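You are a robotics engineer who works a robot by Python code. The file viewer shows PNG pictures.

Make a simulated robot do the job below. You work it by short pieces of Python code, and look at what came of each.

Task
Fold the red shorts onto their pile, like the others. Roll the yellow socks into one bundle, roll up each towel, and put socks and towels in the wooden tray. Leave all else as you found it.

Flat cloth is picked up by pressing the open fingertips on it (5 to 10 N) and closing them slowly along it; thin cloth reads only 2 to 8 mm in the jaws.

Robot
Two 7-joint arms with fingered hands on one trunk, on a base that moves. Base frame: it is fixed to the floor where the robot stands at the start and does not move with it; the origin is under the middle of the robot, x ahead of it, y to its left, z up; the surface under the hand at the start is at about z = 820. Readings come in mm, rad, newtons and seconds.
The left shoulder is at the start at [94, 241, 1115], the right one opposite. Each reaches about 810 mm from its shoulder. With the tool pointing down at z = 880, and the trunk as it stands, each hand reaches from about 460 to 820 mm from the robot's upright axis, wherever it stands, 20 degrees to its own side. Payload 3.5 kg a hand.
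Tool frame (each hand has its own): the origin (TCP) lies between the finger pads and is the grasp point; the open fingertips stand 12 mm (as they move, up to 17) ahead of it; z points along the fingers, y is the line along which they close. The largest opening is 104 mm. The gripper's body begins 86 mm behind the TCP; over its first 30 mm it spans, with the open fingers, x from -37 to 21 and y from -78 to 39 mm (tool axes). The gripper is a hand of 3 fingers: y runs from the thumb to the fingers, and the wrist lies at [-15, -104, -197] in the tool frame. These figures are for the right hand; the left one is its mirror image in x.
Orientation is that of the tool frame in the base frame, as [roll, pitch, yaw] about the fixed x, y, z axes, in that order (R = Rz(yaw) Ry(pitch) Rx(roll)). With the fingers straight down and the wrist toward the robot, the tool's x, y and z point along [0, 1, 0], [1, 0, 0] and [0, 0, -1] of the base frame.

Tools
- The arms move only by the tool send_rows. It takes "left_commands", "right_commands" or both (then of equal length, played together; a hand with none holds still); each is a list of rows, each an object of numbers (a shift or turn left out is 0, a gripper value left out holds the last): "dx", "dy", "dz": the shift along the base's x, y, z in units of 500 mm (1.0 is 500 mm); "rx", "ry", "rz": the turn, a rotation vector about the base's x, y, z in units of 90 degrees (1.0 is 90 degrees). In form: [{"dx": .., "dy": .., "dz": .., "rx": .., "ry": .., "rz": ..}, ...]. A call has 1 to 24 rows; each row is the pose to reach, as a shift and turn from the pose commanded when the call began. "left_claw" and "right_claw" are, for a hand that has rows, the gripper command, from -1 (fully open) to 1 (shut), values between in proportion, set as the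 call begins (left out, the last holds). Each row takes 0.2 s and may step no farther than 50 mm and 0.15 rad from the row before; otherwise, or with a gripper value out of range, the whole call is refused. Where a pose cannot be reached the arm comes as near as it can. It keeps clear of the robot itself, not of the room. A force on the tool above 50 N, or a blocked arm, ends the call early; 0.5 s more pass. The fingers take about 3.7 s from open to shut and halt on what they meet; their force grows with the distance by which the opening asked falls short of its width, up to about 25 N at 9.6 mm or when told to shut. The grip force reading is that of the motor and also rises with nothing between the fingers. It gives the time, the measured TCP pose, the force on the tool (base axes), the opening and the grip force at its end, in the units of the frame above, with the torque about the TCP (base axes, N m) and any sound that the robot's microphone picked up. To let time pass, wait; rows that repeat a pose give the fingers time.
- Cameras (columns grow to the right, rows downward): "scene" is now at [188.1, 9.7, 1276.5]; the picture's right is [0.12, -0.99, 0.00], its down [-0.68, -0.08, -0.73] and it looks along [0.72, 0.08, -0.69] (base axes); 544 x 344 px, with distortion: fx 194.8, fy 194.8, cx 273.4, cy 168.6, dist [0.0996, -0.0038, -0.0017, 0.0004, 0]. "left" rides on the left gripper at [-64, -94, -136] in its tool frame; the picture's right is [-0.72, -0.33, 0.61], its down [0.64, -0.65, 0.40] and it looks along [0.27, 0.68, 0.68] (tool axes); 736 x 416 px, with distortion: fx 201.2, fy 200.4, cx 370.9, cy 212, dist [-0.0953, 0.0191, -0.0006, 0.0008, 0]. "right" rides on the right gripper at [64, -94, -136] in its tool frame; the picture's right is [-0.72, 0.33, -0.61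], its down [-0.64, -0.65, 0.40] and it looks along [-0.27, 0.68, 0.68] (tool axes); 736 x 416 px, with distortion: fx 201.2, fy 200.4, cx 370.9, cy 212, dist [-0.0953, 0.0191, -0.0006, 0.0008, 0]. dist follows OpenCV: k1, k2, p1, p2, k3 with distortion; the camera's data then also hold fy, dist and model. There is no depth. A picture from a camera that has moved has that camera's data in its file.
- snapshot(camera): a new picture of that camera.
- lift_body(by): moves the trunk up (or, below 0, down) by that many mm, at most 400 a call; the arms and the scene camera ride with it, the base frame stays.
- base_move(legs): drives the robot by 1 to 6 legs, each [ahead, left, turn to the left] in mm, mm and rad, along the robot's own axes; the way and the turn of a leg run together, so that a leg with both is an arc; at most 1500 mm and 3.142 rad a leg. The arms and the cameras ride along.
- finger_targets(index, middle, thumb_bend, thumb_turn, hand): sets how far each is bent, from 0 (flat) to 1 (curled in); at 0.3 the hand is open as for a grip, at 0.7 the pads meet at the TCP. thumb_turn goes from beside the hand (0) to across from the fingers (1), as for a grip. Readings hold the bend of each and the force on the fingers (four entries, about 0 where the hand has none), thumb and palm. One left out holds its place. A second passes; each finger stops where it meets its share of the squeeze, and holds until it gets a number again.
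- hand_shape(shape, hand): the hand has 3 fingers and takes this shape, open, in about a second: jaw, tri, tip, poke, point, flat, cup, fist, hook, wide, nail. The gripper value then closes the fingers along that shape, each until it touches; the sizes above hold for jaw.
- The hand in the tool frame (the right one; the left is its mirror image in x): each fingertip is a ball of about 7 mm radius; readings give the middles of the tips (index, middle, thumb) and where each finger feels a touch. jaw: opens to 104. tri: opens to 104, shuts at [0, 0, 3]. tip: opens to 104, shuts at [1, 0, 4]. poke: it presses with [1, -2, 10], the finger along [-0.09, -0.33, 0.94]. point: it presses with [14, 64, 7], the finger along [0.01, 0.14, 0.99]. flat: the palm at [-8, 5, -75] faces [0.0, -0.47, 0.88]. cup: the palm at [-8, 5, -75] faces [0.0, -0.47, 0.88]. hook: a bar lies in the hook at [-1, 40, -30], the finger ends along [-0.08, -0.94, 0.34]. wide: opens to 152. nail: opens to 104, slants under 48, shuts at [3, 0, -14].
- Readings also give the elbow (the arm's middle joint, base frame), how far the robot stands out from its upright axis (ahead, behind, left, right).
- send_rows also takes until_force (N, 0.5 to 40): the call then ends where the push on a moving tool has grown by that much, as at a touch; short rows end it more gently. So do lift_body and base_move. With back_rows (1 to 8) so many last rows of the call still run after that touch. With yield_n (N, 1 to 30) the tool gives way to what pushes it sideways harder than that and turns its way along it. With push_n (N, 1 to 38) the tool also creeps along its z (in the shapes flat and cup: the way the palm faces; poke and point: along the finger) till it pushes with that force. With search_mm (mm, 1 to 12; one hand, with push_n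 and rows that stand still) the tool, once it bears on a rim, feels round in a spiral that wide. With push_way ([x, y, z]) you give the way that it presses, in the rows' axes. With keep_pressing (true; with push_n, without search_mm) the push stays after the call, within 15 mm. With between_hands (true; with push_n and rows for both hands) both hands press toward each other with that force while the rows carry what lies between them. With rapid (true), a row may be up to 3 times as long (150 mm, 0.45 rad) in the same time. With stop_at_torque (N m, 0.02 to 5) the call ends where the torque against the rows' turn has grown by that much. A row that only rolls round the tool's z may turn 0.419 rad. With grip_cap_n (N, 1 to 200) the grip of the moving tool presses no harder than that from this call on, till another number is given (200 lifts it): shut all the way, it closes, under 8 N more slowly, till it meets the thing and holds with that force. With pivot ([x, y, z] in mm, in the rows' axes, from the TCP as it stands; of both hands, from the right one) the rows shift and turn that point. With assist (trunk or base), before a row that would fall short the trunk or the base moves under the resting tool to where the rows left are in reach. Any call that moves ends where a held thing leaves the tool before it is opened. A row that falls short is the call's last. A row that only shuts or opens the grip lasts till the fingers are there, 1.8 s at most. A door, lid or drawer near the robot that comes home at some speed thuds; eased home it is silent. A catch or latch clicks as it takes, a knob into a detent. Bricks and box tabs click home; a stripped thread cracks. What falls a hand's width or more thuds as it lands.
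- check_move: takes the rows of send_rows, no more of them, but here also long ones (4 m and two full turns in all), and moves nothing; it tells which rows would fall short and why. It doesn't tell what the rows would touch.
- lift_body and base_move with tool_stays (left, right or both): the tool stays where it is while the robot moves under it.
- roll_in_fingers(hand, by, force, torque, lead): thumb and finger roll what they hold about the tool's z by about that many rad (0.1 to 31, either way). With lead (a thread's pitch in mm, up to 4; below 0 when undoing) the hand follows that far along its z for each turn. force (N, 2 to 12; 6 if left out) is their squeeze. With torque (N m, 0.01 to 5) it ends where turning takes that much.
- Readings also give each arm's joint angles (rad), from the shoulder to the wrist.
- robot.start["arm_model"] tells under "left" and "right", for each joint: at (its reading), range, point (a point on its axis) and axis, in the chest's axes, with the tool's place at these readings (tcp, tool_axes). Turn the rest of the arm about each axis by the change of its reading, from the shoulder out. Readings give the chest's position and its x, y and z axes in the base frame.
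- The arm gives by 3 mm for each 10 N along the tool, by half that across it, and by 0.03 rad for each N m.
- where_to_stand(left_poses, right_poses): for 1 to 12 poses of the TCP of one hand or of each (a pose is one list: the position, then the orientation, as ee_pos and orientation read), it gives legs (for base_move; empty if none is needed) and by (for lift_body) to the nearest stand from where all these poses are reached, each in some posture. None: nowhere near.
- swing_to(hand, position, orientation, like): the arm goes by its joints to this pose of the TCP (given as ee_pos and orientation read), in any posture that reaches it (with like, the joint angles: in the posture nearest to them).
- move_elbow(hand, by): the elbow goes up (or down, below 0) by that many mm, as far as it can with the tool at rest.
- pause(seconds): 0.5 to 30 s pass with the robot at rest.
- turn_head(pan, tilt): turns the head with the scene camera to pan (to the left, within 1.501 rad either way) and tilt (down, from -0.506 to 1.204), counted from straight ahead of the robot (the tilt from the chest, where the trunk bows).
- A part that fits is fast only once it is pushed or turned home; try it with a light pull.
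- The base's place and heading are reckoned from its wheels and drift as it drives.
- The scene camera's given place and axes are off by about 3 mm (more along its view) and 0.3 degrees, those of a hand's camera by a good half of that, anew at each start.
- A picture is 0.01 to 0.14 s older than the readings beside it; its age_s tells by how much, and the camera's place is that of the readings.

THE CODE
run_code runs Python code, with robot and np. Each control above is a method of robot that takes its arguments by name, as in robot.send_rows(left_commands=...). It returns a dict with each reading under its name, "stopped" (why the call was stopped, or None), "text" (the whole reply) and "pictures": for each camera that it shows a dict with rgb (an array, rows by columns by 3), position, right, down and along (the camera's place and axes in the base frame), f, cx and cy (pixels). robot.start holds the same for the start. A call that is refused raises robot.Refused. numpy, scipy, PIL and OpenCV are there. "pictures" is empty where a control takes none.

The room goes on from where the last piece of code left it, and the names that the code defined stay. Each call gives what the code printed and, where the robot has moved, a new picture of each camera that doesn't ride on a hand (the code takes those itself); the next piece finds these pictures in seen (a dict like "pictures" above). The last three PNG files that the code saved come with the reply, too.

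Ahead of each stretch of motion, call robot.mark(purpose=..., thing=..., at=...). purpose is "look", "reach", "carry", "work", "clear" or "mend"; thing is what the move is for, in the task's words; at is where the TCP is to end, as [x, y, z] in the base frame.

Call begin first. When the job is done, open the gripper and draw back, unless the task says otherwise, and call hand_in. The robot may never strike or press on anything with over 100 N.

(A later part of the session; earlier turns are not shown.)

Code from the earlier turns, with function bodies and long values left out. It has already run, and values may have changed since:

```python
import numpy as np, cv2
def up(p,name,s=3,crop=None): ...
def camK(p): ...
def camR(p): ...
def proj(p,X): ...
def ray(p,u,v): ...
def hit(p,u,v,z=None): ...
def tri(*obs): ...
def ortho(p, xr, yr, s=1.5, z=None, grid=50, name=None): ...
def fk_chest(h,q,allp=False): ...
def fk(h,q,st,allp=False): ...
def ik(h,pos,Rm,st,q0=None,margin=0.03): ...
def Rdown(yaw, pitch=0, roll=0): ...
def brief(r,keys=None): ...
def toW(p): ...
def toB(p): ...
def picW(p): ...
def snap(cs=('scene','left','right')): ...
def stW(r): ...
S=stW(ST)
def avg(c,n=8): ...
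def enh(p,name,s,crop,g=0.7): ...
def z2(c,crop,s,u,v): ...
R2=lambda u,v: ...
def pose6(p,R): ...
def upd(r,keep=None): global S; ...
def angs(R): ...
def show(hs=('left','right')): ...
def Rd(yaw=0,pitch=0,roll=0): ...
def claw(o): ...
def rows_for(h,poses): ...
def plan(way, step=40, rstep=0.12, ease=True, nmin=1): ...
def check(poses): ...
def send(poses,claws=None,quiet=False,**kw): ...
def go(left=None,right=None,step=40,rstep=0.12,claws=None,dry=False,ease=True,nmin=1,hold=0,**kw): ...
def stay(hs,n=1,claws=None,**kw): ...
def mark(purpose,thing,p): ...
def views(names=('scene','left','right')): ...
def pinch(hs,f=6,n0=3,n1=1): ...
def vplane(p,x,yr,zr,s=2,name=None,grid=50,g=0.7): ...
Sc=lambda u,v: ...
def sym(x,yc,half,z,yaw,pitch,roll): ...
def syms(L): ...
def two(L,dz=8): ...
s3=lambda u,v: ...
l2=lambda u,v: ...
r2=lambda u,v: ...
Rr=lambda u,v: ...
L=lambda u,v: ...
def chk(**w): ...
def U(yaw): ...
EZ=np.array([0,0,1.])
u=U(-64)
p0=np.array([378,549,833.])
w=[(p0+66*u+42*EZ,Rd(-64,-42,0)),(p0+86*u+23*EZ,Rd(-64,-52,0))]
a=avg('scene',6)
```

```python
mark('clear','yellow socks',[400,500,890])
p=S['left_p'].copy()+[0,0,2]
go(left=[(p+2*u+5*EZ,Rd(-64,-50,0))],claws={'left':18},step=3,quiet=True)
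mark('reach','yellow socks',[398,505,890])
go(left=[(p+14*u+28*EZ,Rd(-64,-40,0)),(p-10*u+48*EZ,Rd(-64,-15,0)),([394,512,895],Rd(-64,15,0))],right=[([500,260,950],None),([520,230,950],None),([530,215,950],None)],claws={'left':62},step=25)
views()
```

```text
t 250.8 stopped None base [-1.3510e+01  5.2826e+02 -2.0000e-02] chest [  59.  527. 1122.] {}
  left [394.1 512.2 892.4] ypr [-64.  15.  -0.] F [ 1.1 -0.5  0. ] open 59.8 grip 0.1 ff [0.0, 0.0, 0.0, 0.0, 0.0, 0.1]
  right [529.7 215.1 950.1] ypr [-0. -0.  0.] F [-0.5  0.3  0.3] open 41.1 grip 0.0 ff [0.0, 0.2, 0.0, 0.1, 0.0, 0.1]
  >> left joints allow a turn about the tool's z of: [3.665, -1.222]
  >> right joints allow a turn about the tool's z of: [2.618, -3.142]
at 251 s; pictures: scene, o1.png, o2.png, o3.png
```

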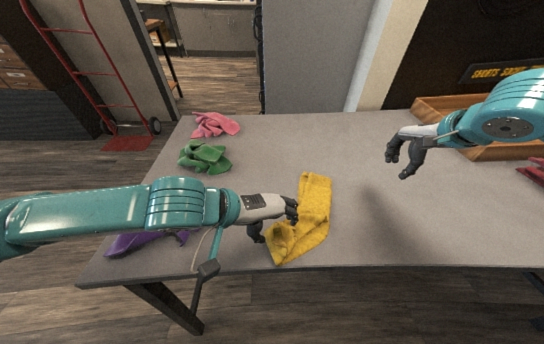

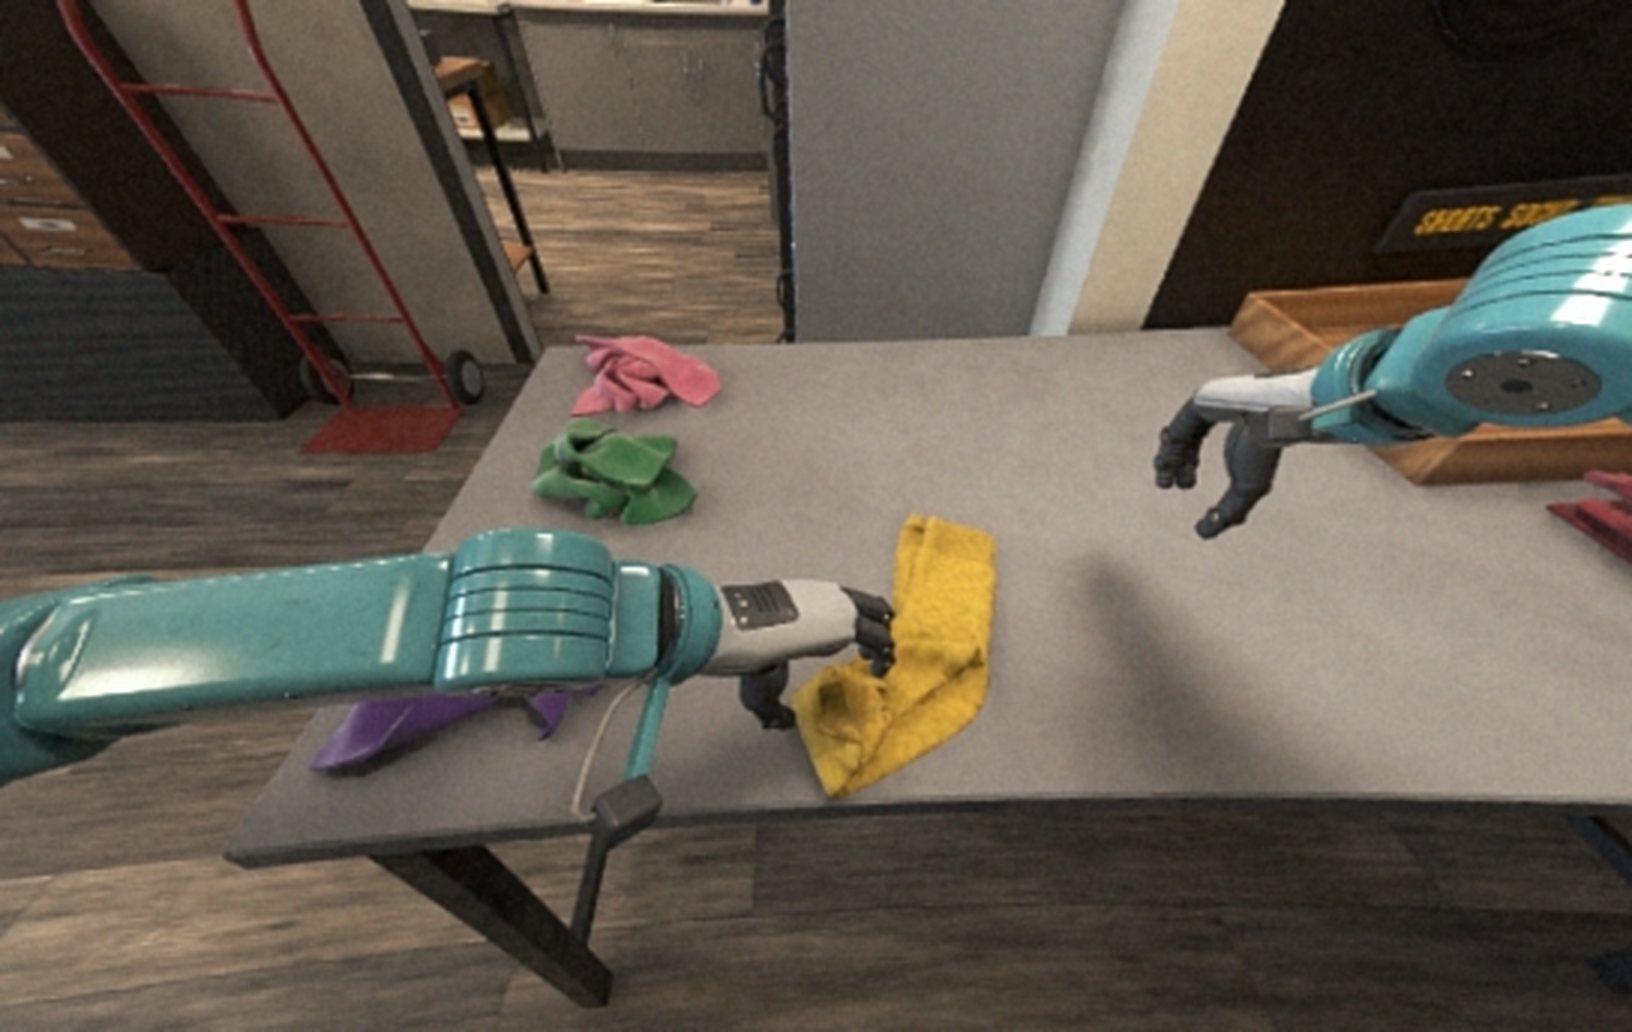

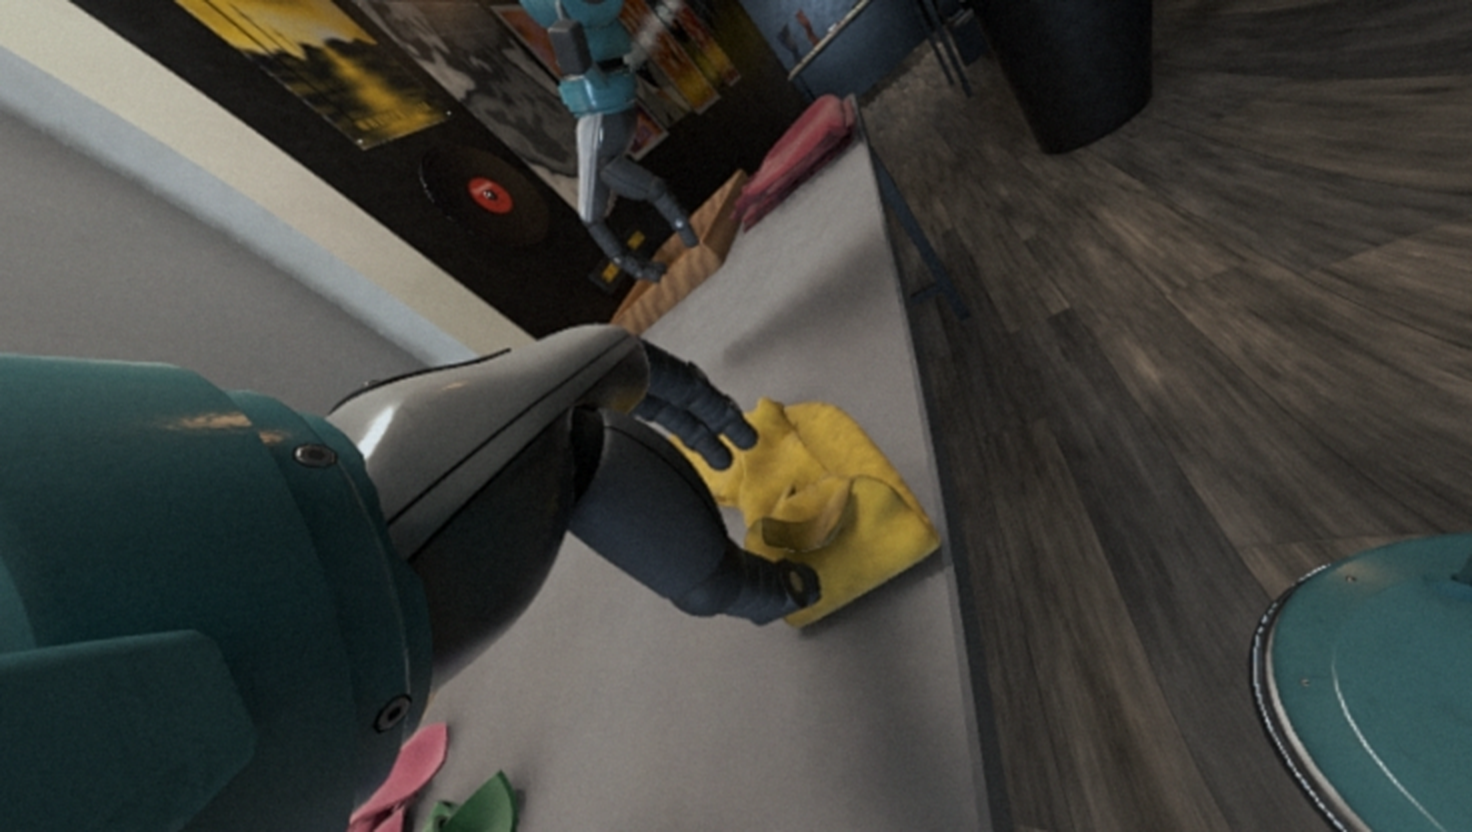

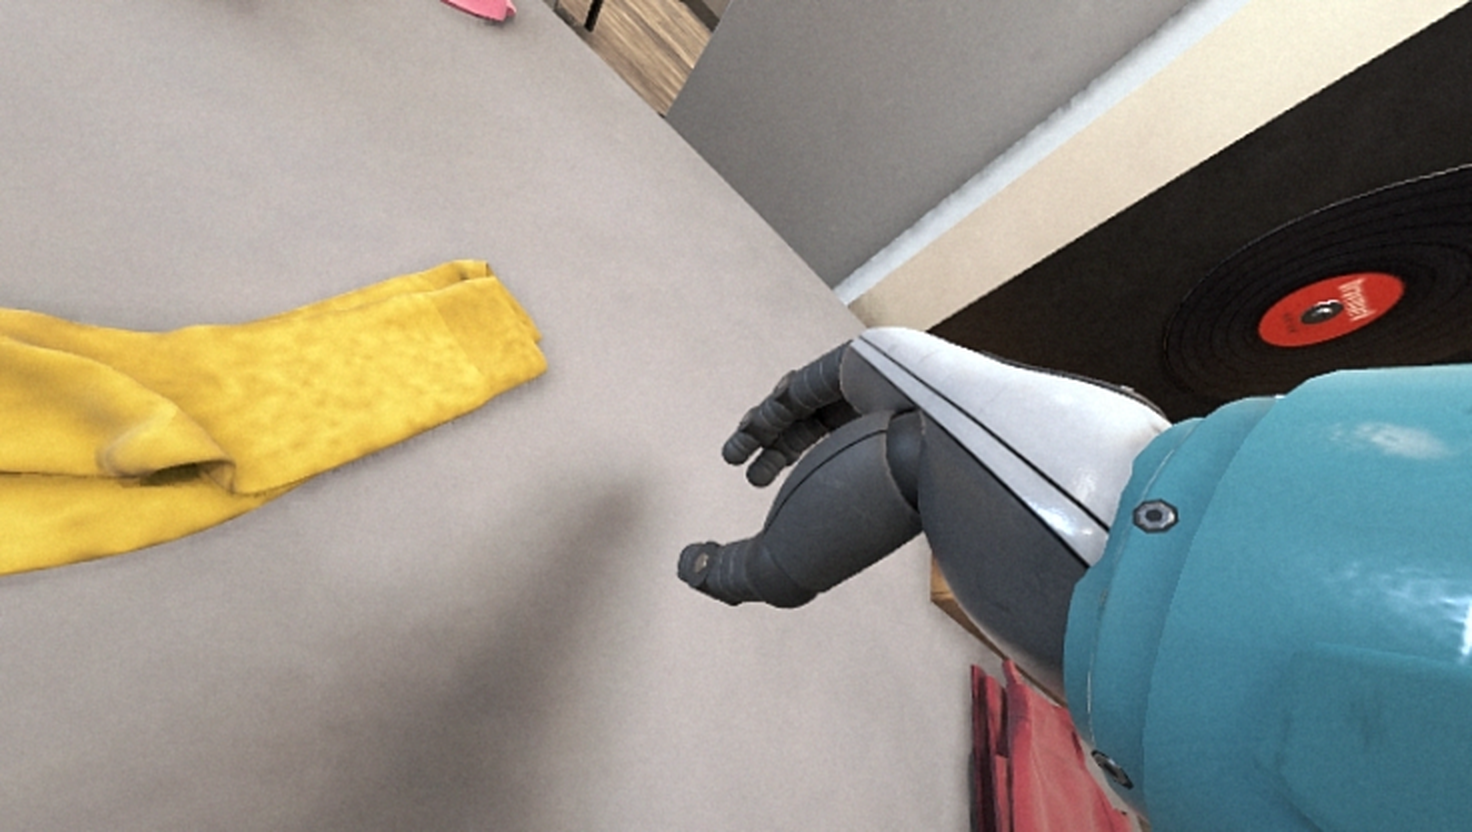

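```python
a=avg('scene',5); b=avg('left',4)
ortho(a,(320,560),(340,620),3.5,z=835,grid=20,name='o1.png')
ortho(b,(320,560),(340,620),3.5,z=835,grid=20,name='o2.png')
enh(b,'o3.png',8,(340,190,490,330),0.6)
```

```text
scene noise 2.4352039871181033
left noise 4.171104201505017
at 251 s; pictures: o1.png, o2.png, o3.png
```

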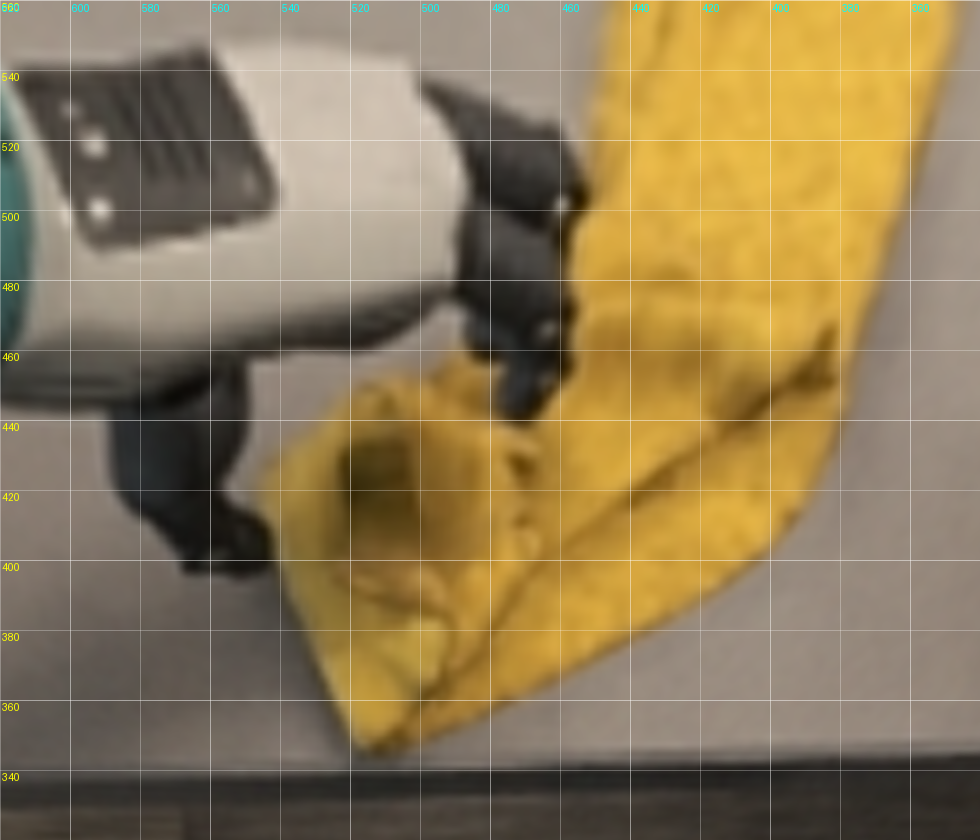

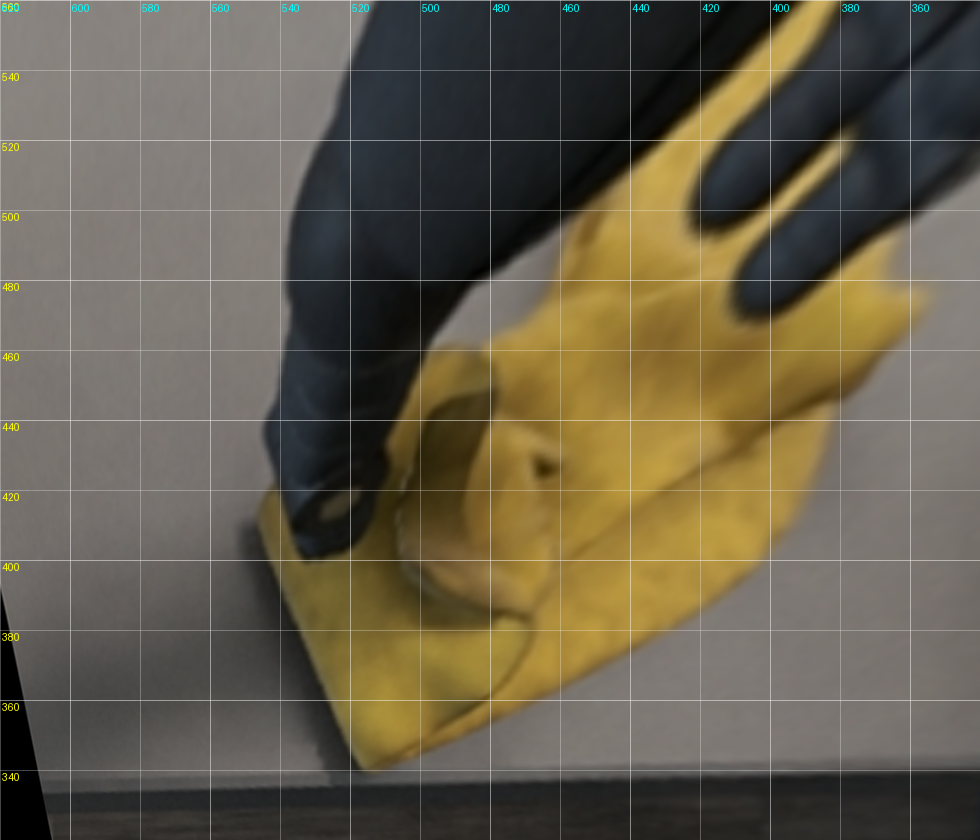

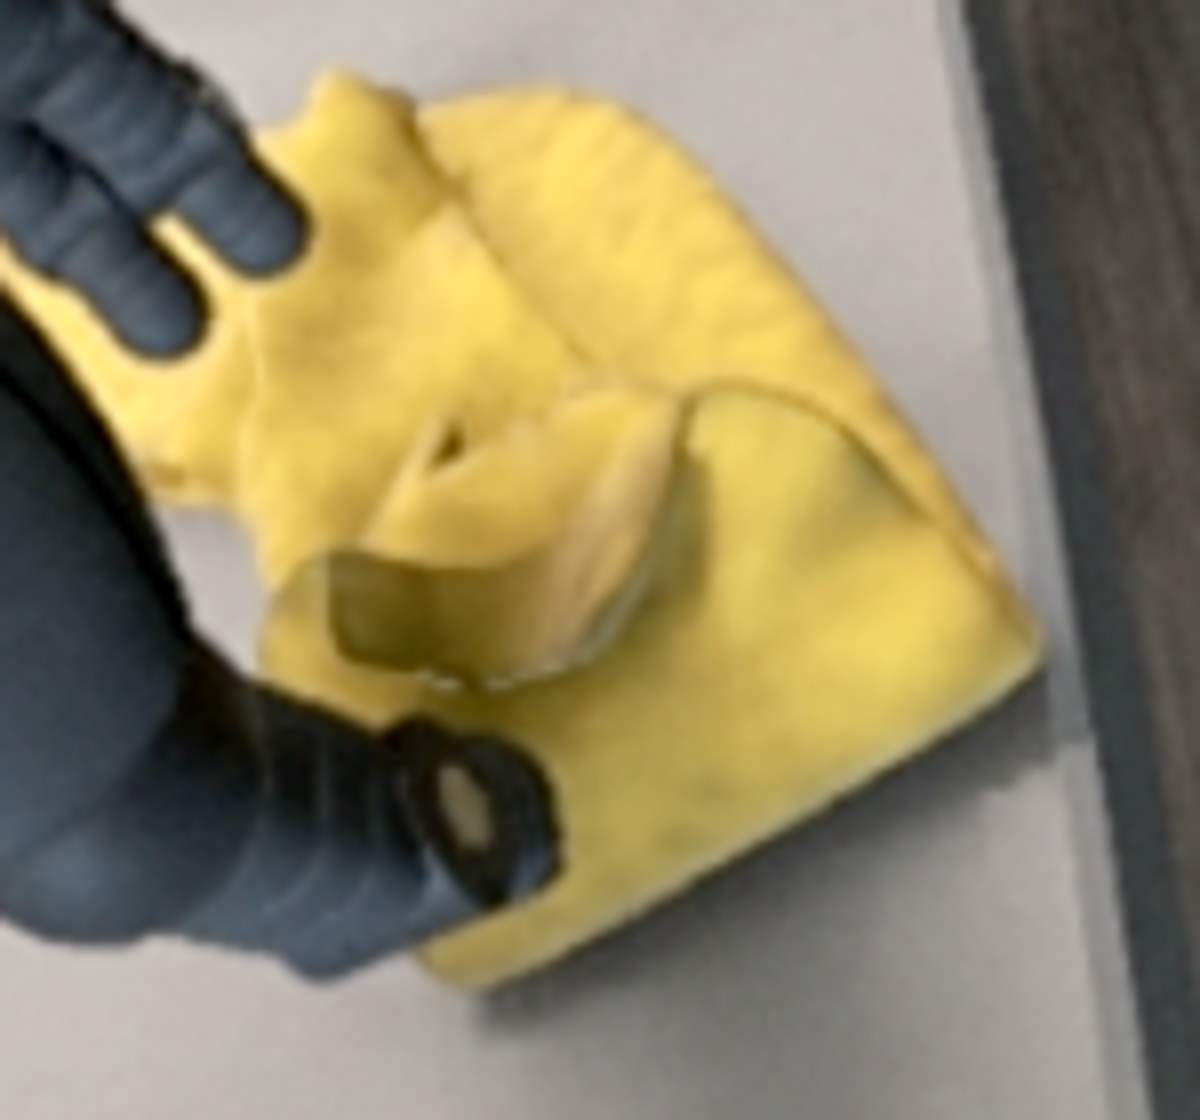

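```python
u=U(-66)
c=np.array([396,504,0.])
def tipsW(h): 
    return S[h+'_p']+np.array(S[h+'_fingertips'])@S[h+'_R'].T
mark('reach','yellow socks',c+841*EZ)
go(left=[(c+866*EZ,Rd(-66,10,0))],claws={'left':68},step=15,quiet=True)
go(left=[(c+836*EZ,None)],step=6,ease=False,until_force=3)
print(tipsW('left'))
mark('work','yellow socks',c+841*EZ)
z=S['left_p'][2]
go(left=[(np.array([c[0],c[1],max(z,839)+1]),None)],claws={'left':14},step=5,hold=6)
print(tipsW('left'))
views()
```

```text
t 253.9 stopped stopped in row 6 (left hand): the force on the tool changed by as much as was asked; the commanded pose now lies on the row's line, as far along as the tool got base [-1.3510e+01  5.2826e+02 -2.0000e-02] chest [  59.  527. 1122.] {}
  left [396.3 504.1 838.7] ypr [-66.  10.  -0.] F [ 0.6 -0.2  1. ] open 65.6 grip 0.0 ff [0.1, 0.0, 0.0, 0.0, 0.8, 0.1]
  >> left joints allow a turn about the tool's z of: [3.491, -1.222]
  >> stopped in row 6 (left hand): the force on the tool changed by as much as was asked; the commanded pose now lies on the row's line, as far along as the tool got
[[407.33487892 464.86424277 841.56006338]
 [422.75812858 470.5429788  840.98968914]
 [378.98873929 542.21804428 827.97640556]]
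t 255.7 stopped None base [-1.3510e+01  5.2826e+02 -2.0000e-02] chest [  59.  527. 1122.] {}
  left [395.4 503.9 840.1] ypr [-66.  10.  -0.] F [ 0.8 -0.5  0.9] open 11.0 grip 5.9 ff [0.1, 0.1, 0.0, 0.1, 0.0, 0.1]
  >> left joints allow a turn about the tool's z of: [3.491, -1.222]
[[392.78792795 494.03987803 838.14035882]
 [408.95295549 499.05163868 839.35037526]
 [390.25302615 512.71049018 837.64790115]]
at 256 s; pictures: scene, o1.png, o2.png, o3.png
```

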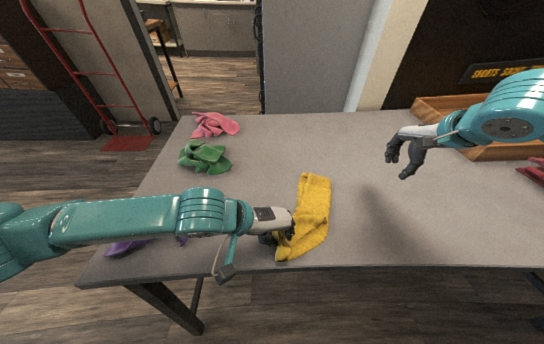

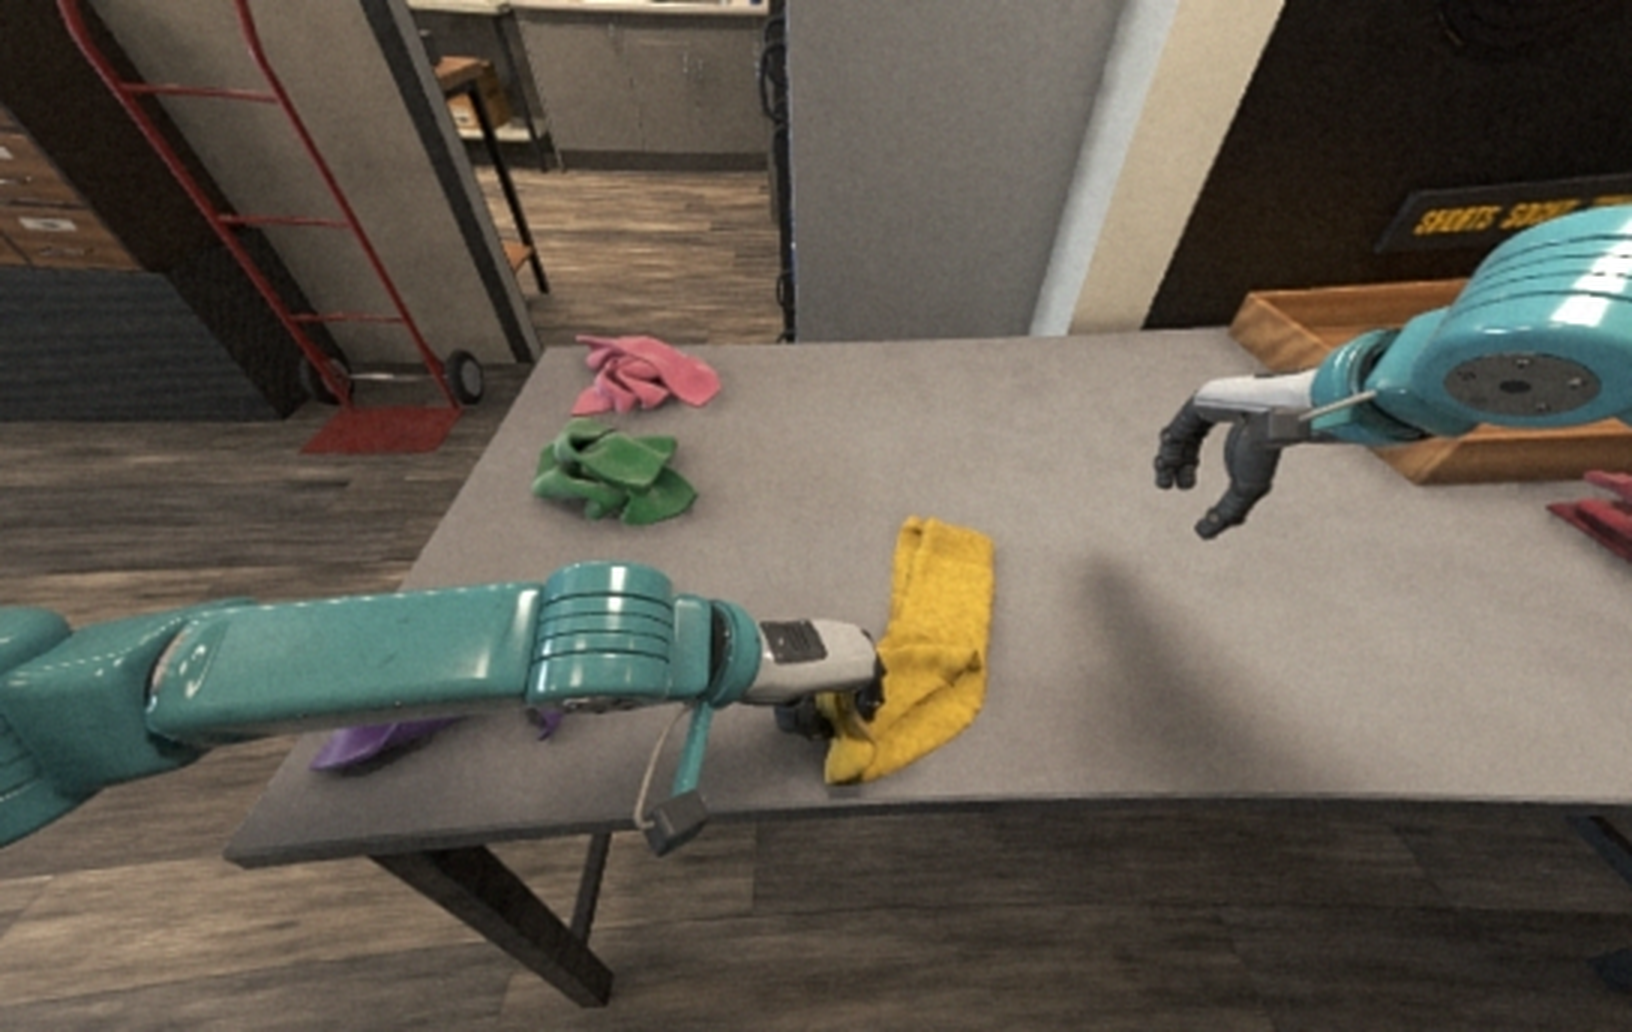

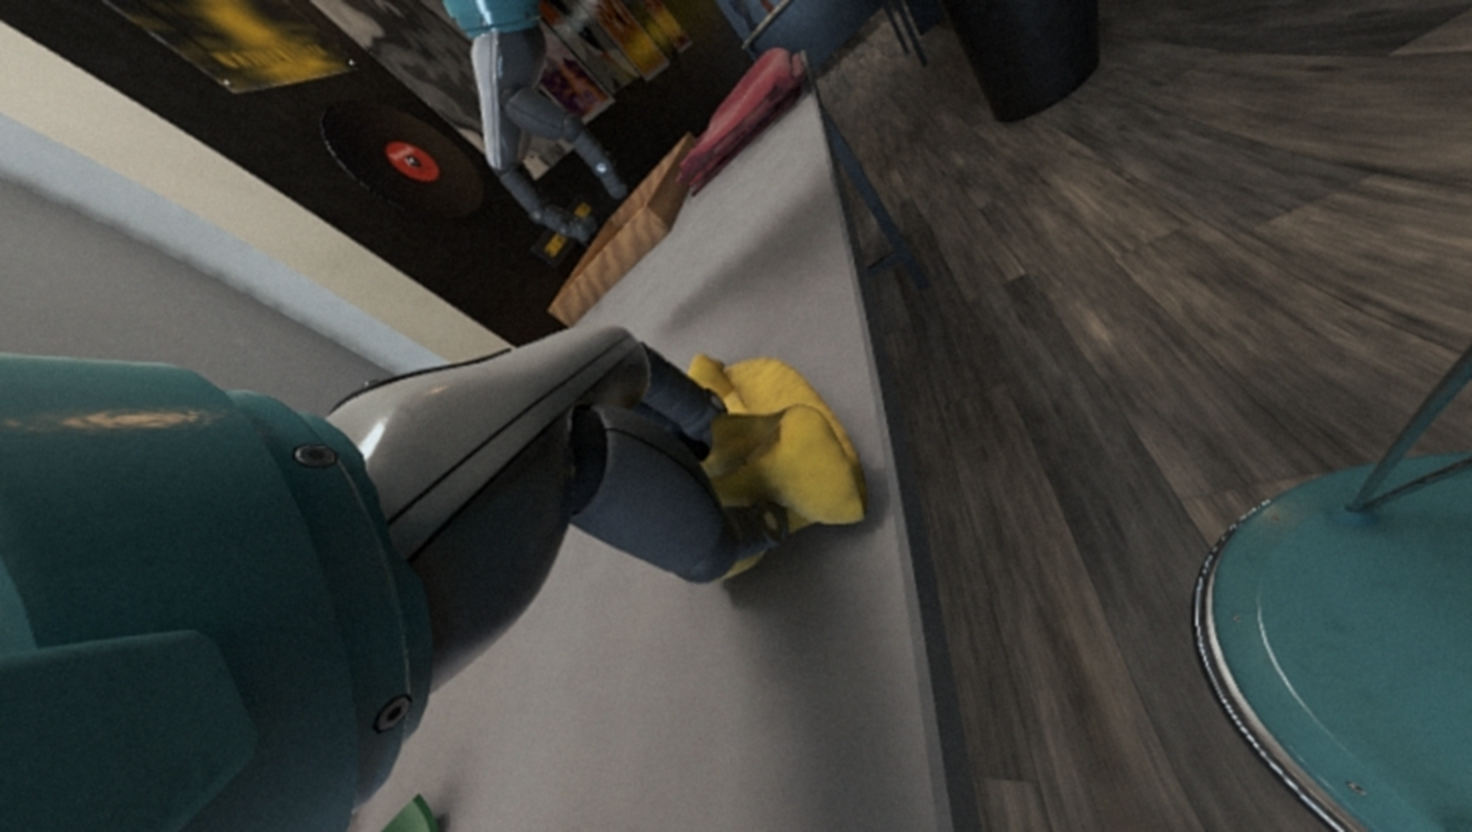

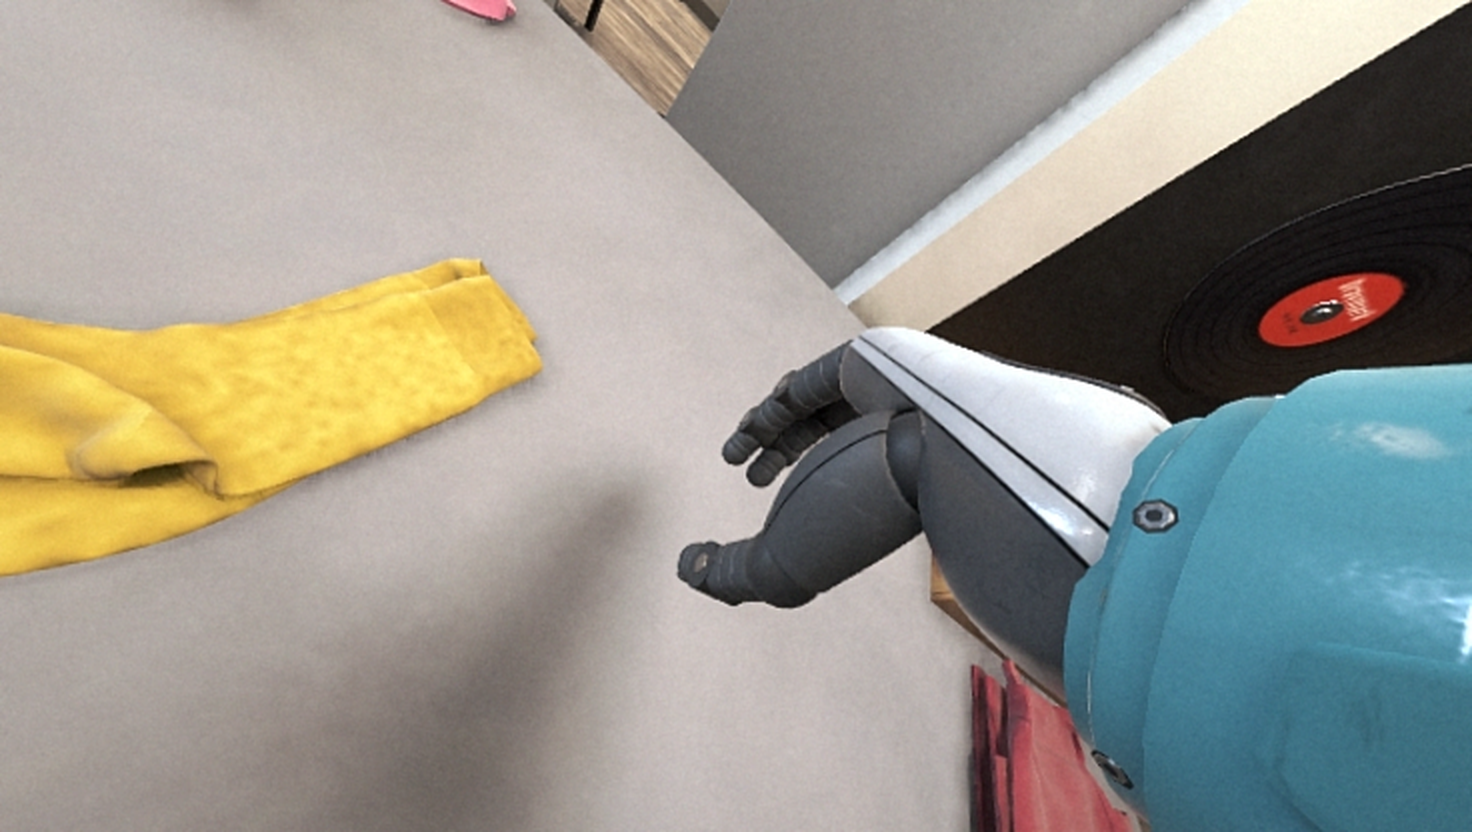

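```python
a=avg('scene',6); enh(a,'o1.png',10,(235,195,345,280),0.8)
b=avg('left',4); enh(b,'o2.png',9,(320,170,450,300),0.6)
```

```text
scene noise 2.4356706708846327
left noise 1.9798993607162765
at 256 s; pictures: o1.png, o2.png
```

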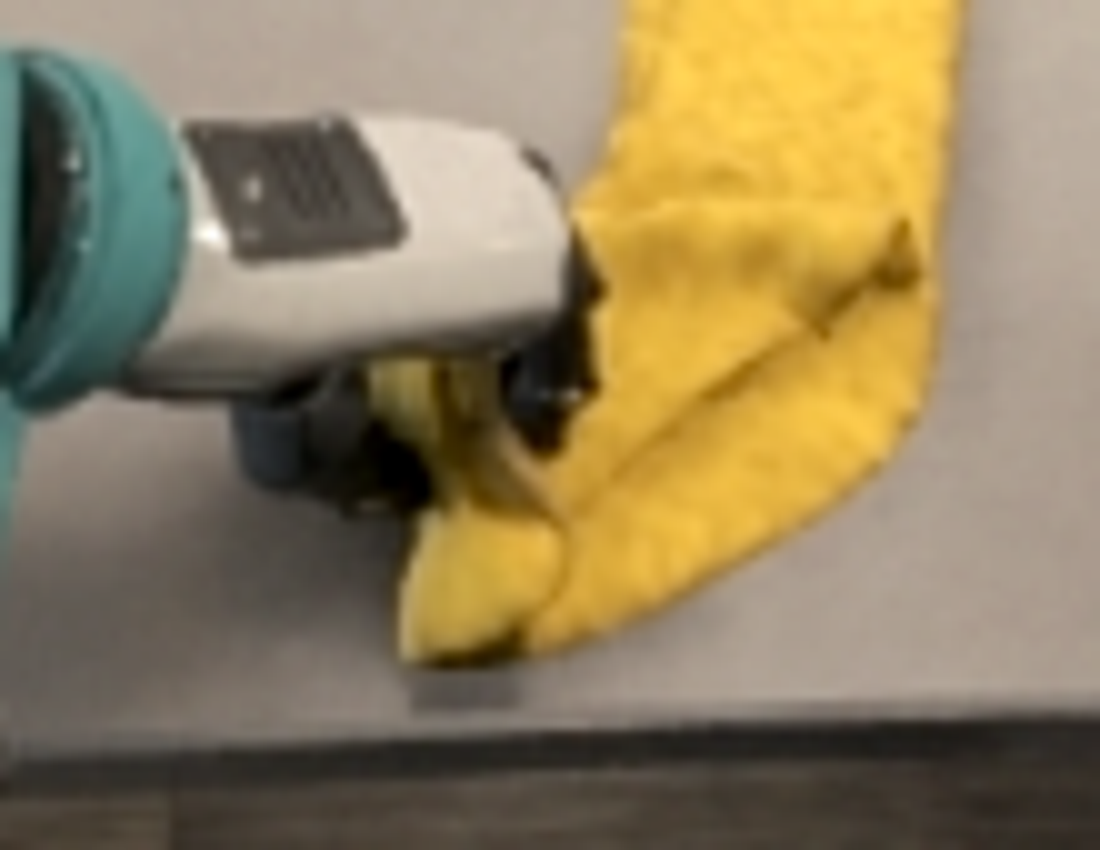

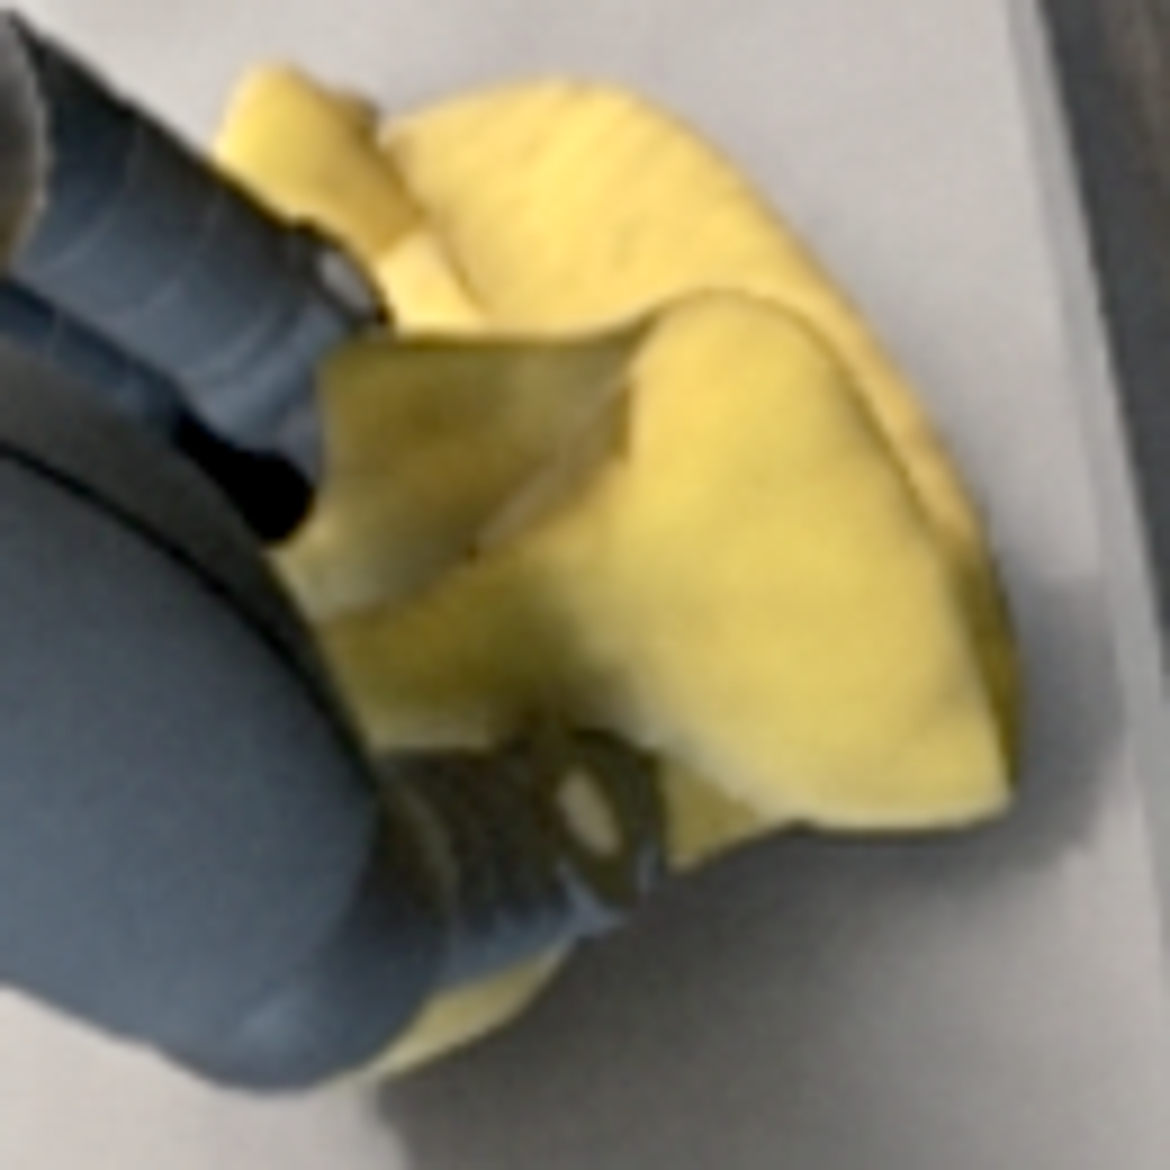

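```python
p0=np.array([396,504,840.]); u=U(-62)
w=[(p0+8*u+26*EZ,Rd(-64,-10,0)),(p0+30*u+30*EZ,Rd(-60,-36,0)),(p0+50*u+16*EZ,Rd(-56,-55,0))]
t=chk(left=w); print(t[:300] if 'short' in t else 'ok')
if 'short' not in t:
    mark('work','yellow socks',w[-1][0])
    go(left=w,step=15)
    views()
    a=avg('scene',6); enh(a,'o1.png',10,(235,185,345,270),0.8)
```

```text
ok
t 258.5 stopped None base [-1.3510e+01  5.2826e+02 -2.0000e-02] chest [  59.  527. 1122.] {}
  left [418.9 460.  855.7] ypr [-56. -55.   0.] F [-0.4  0.8  3.1] open 5.9 grip 0.1 ff [0.0, 0.1, 0.1, 0.1, 0.1, 0.1]
  >> left joints allow a turn about the tool's z of: [0.175, -0.349]
scene noise 2.4467446135430917
at 259 s; pictures: scene, o2.png, o3.png, o1.png
```

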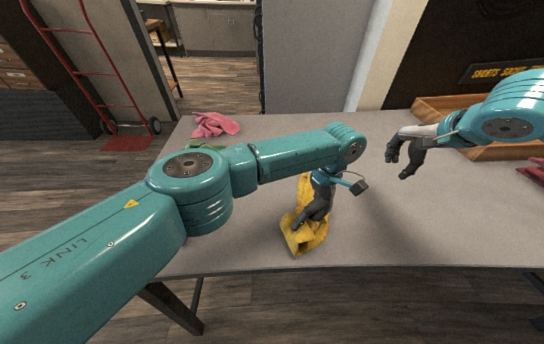

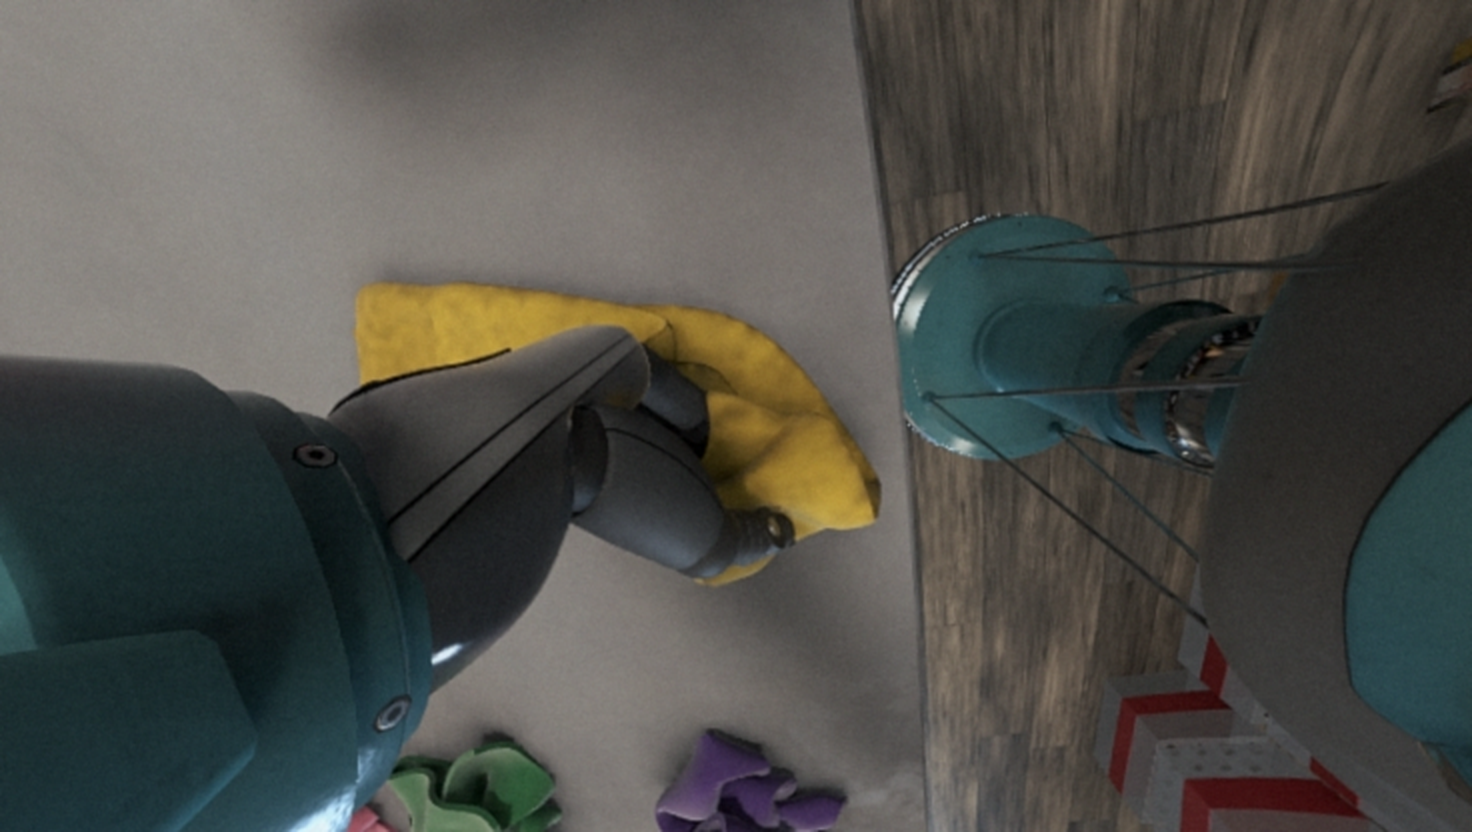

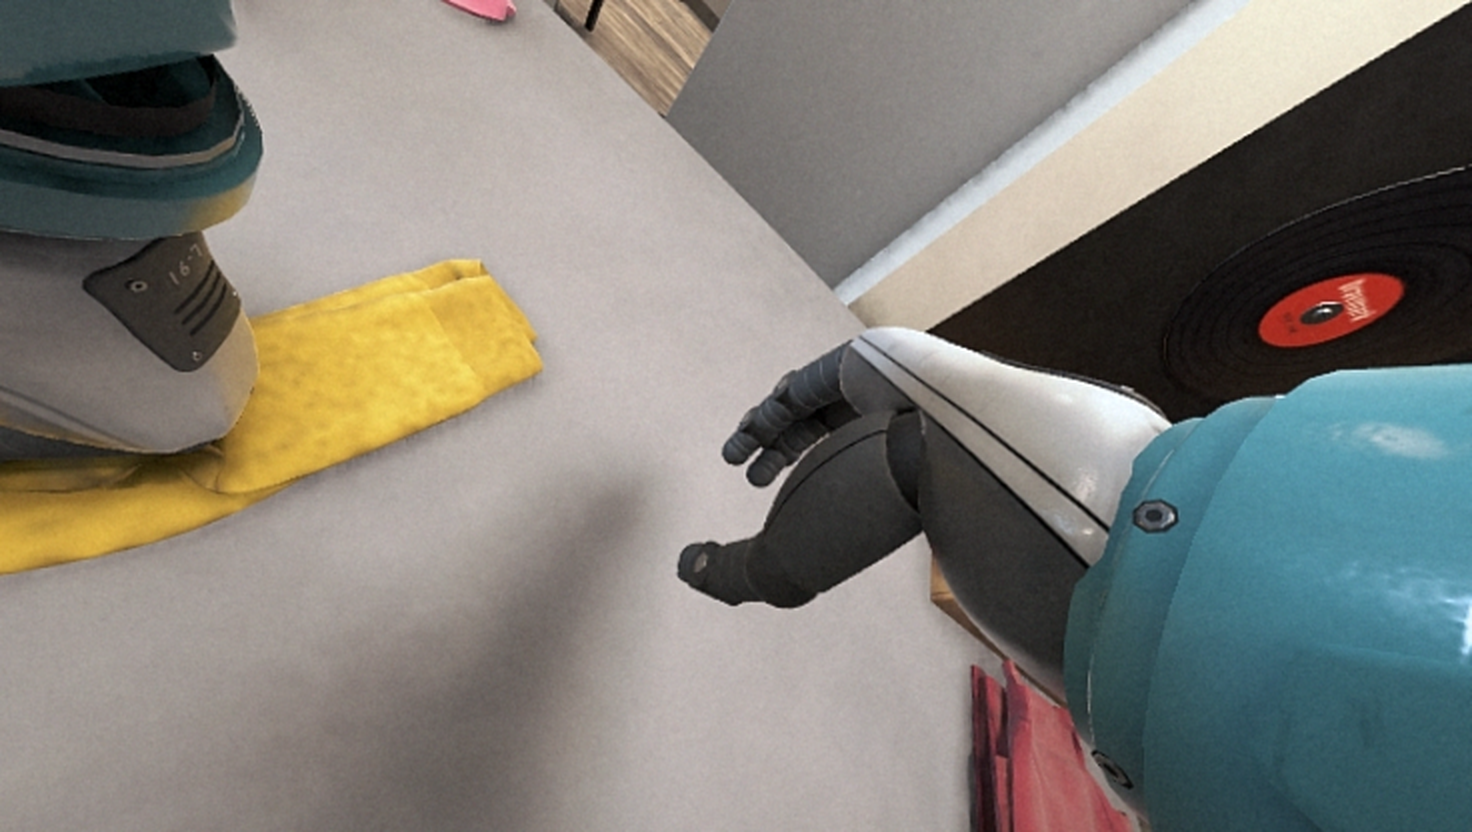

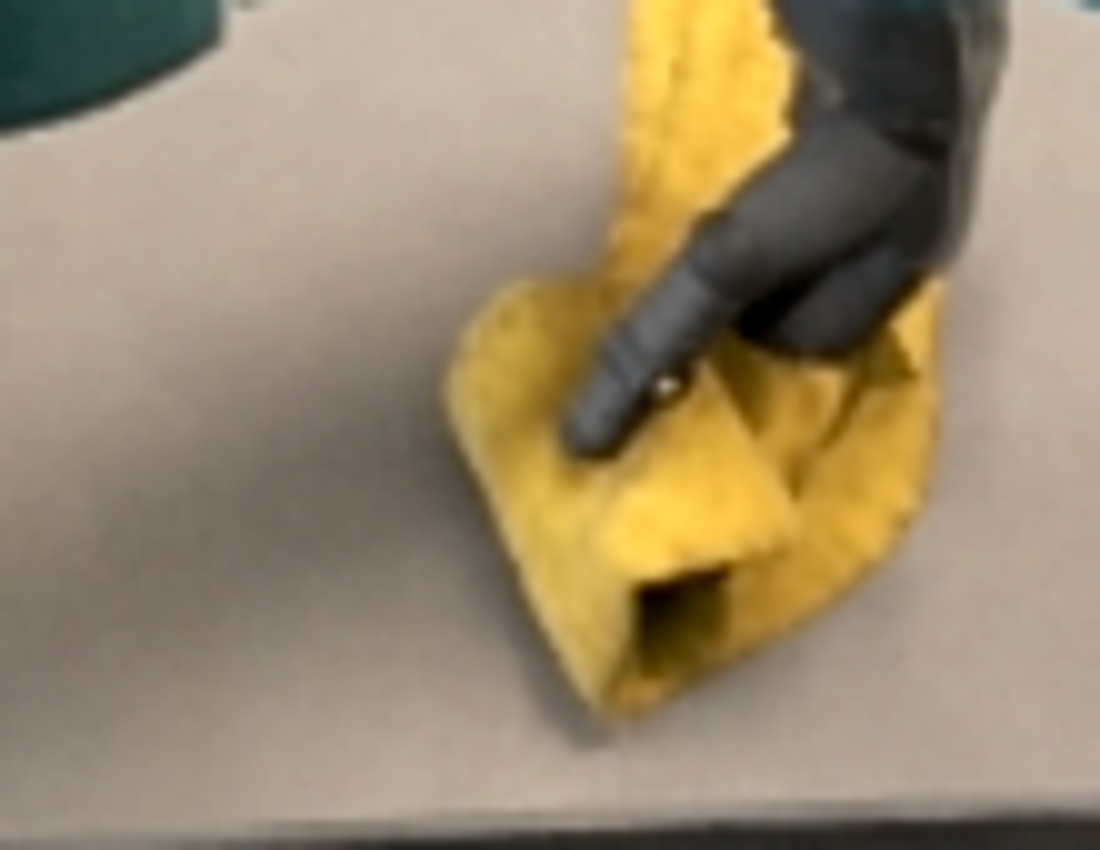

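```python
mark('clear','yellow socks',[470,640,930])
p=np.array([419,460,856.]); u=U(-56)
go(left=[(p+6*u+5*EZ,Rd(-56,-52,0))],claws={'left':26},step=3,quiet=True)
go(left=[(p+34*u+12*EZ,Rd(-56,-44,0)),(p+40*u+50*EZ,Rd(-56,-30,0)),([450,540,940],Rd(-60,-10,0)),([470,640,930],Rd(-64,0,0))],step=30,quiet=True)
mark('reach','yellow socks',[470,390,930])
go(right=[([480,370,930],Rd(-35,5,0))],claws={'right':62},step=35)
views()
```

```text
t 264.3 stopped None base [-1.3510e+01  5.2826e+02 -2.0000e-02] chest [  59.  527. 1121.] {}
  right [479.7 370.2 929.9] ypr [-35.   5.   0.] F [ 0.1 -0.4  0.4] open 61.6 grip 0.1 ff [0.0, 0.0, 0.1, 0.1, 0.0, 0.1]
  >> right joints allow a turn about the tool's z of: [1.047, -4.712]
at 264 s; pictures: scene, o1.png, o2.png, o3.png
```

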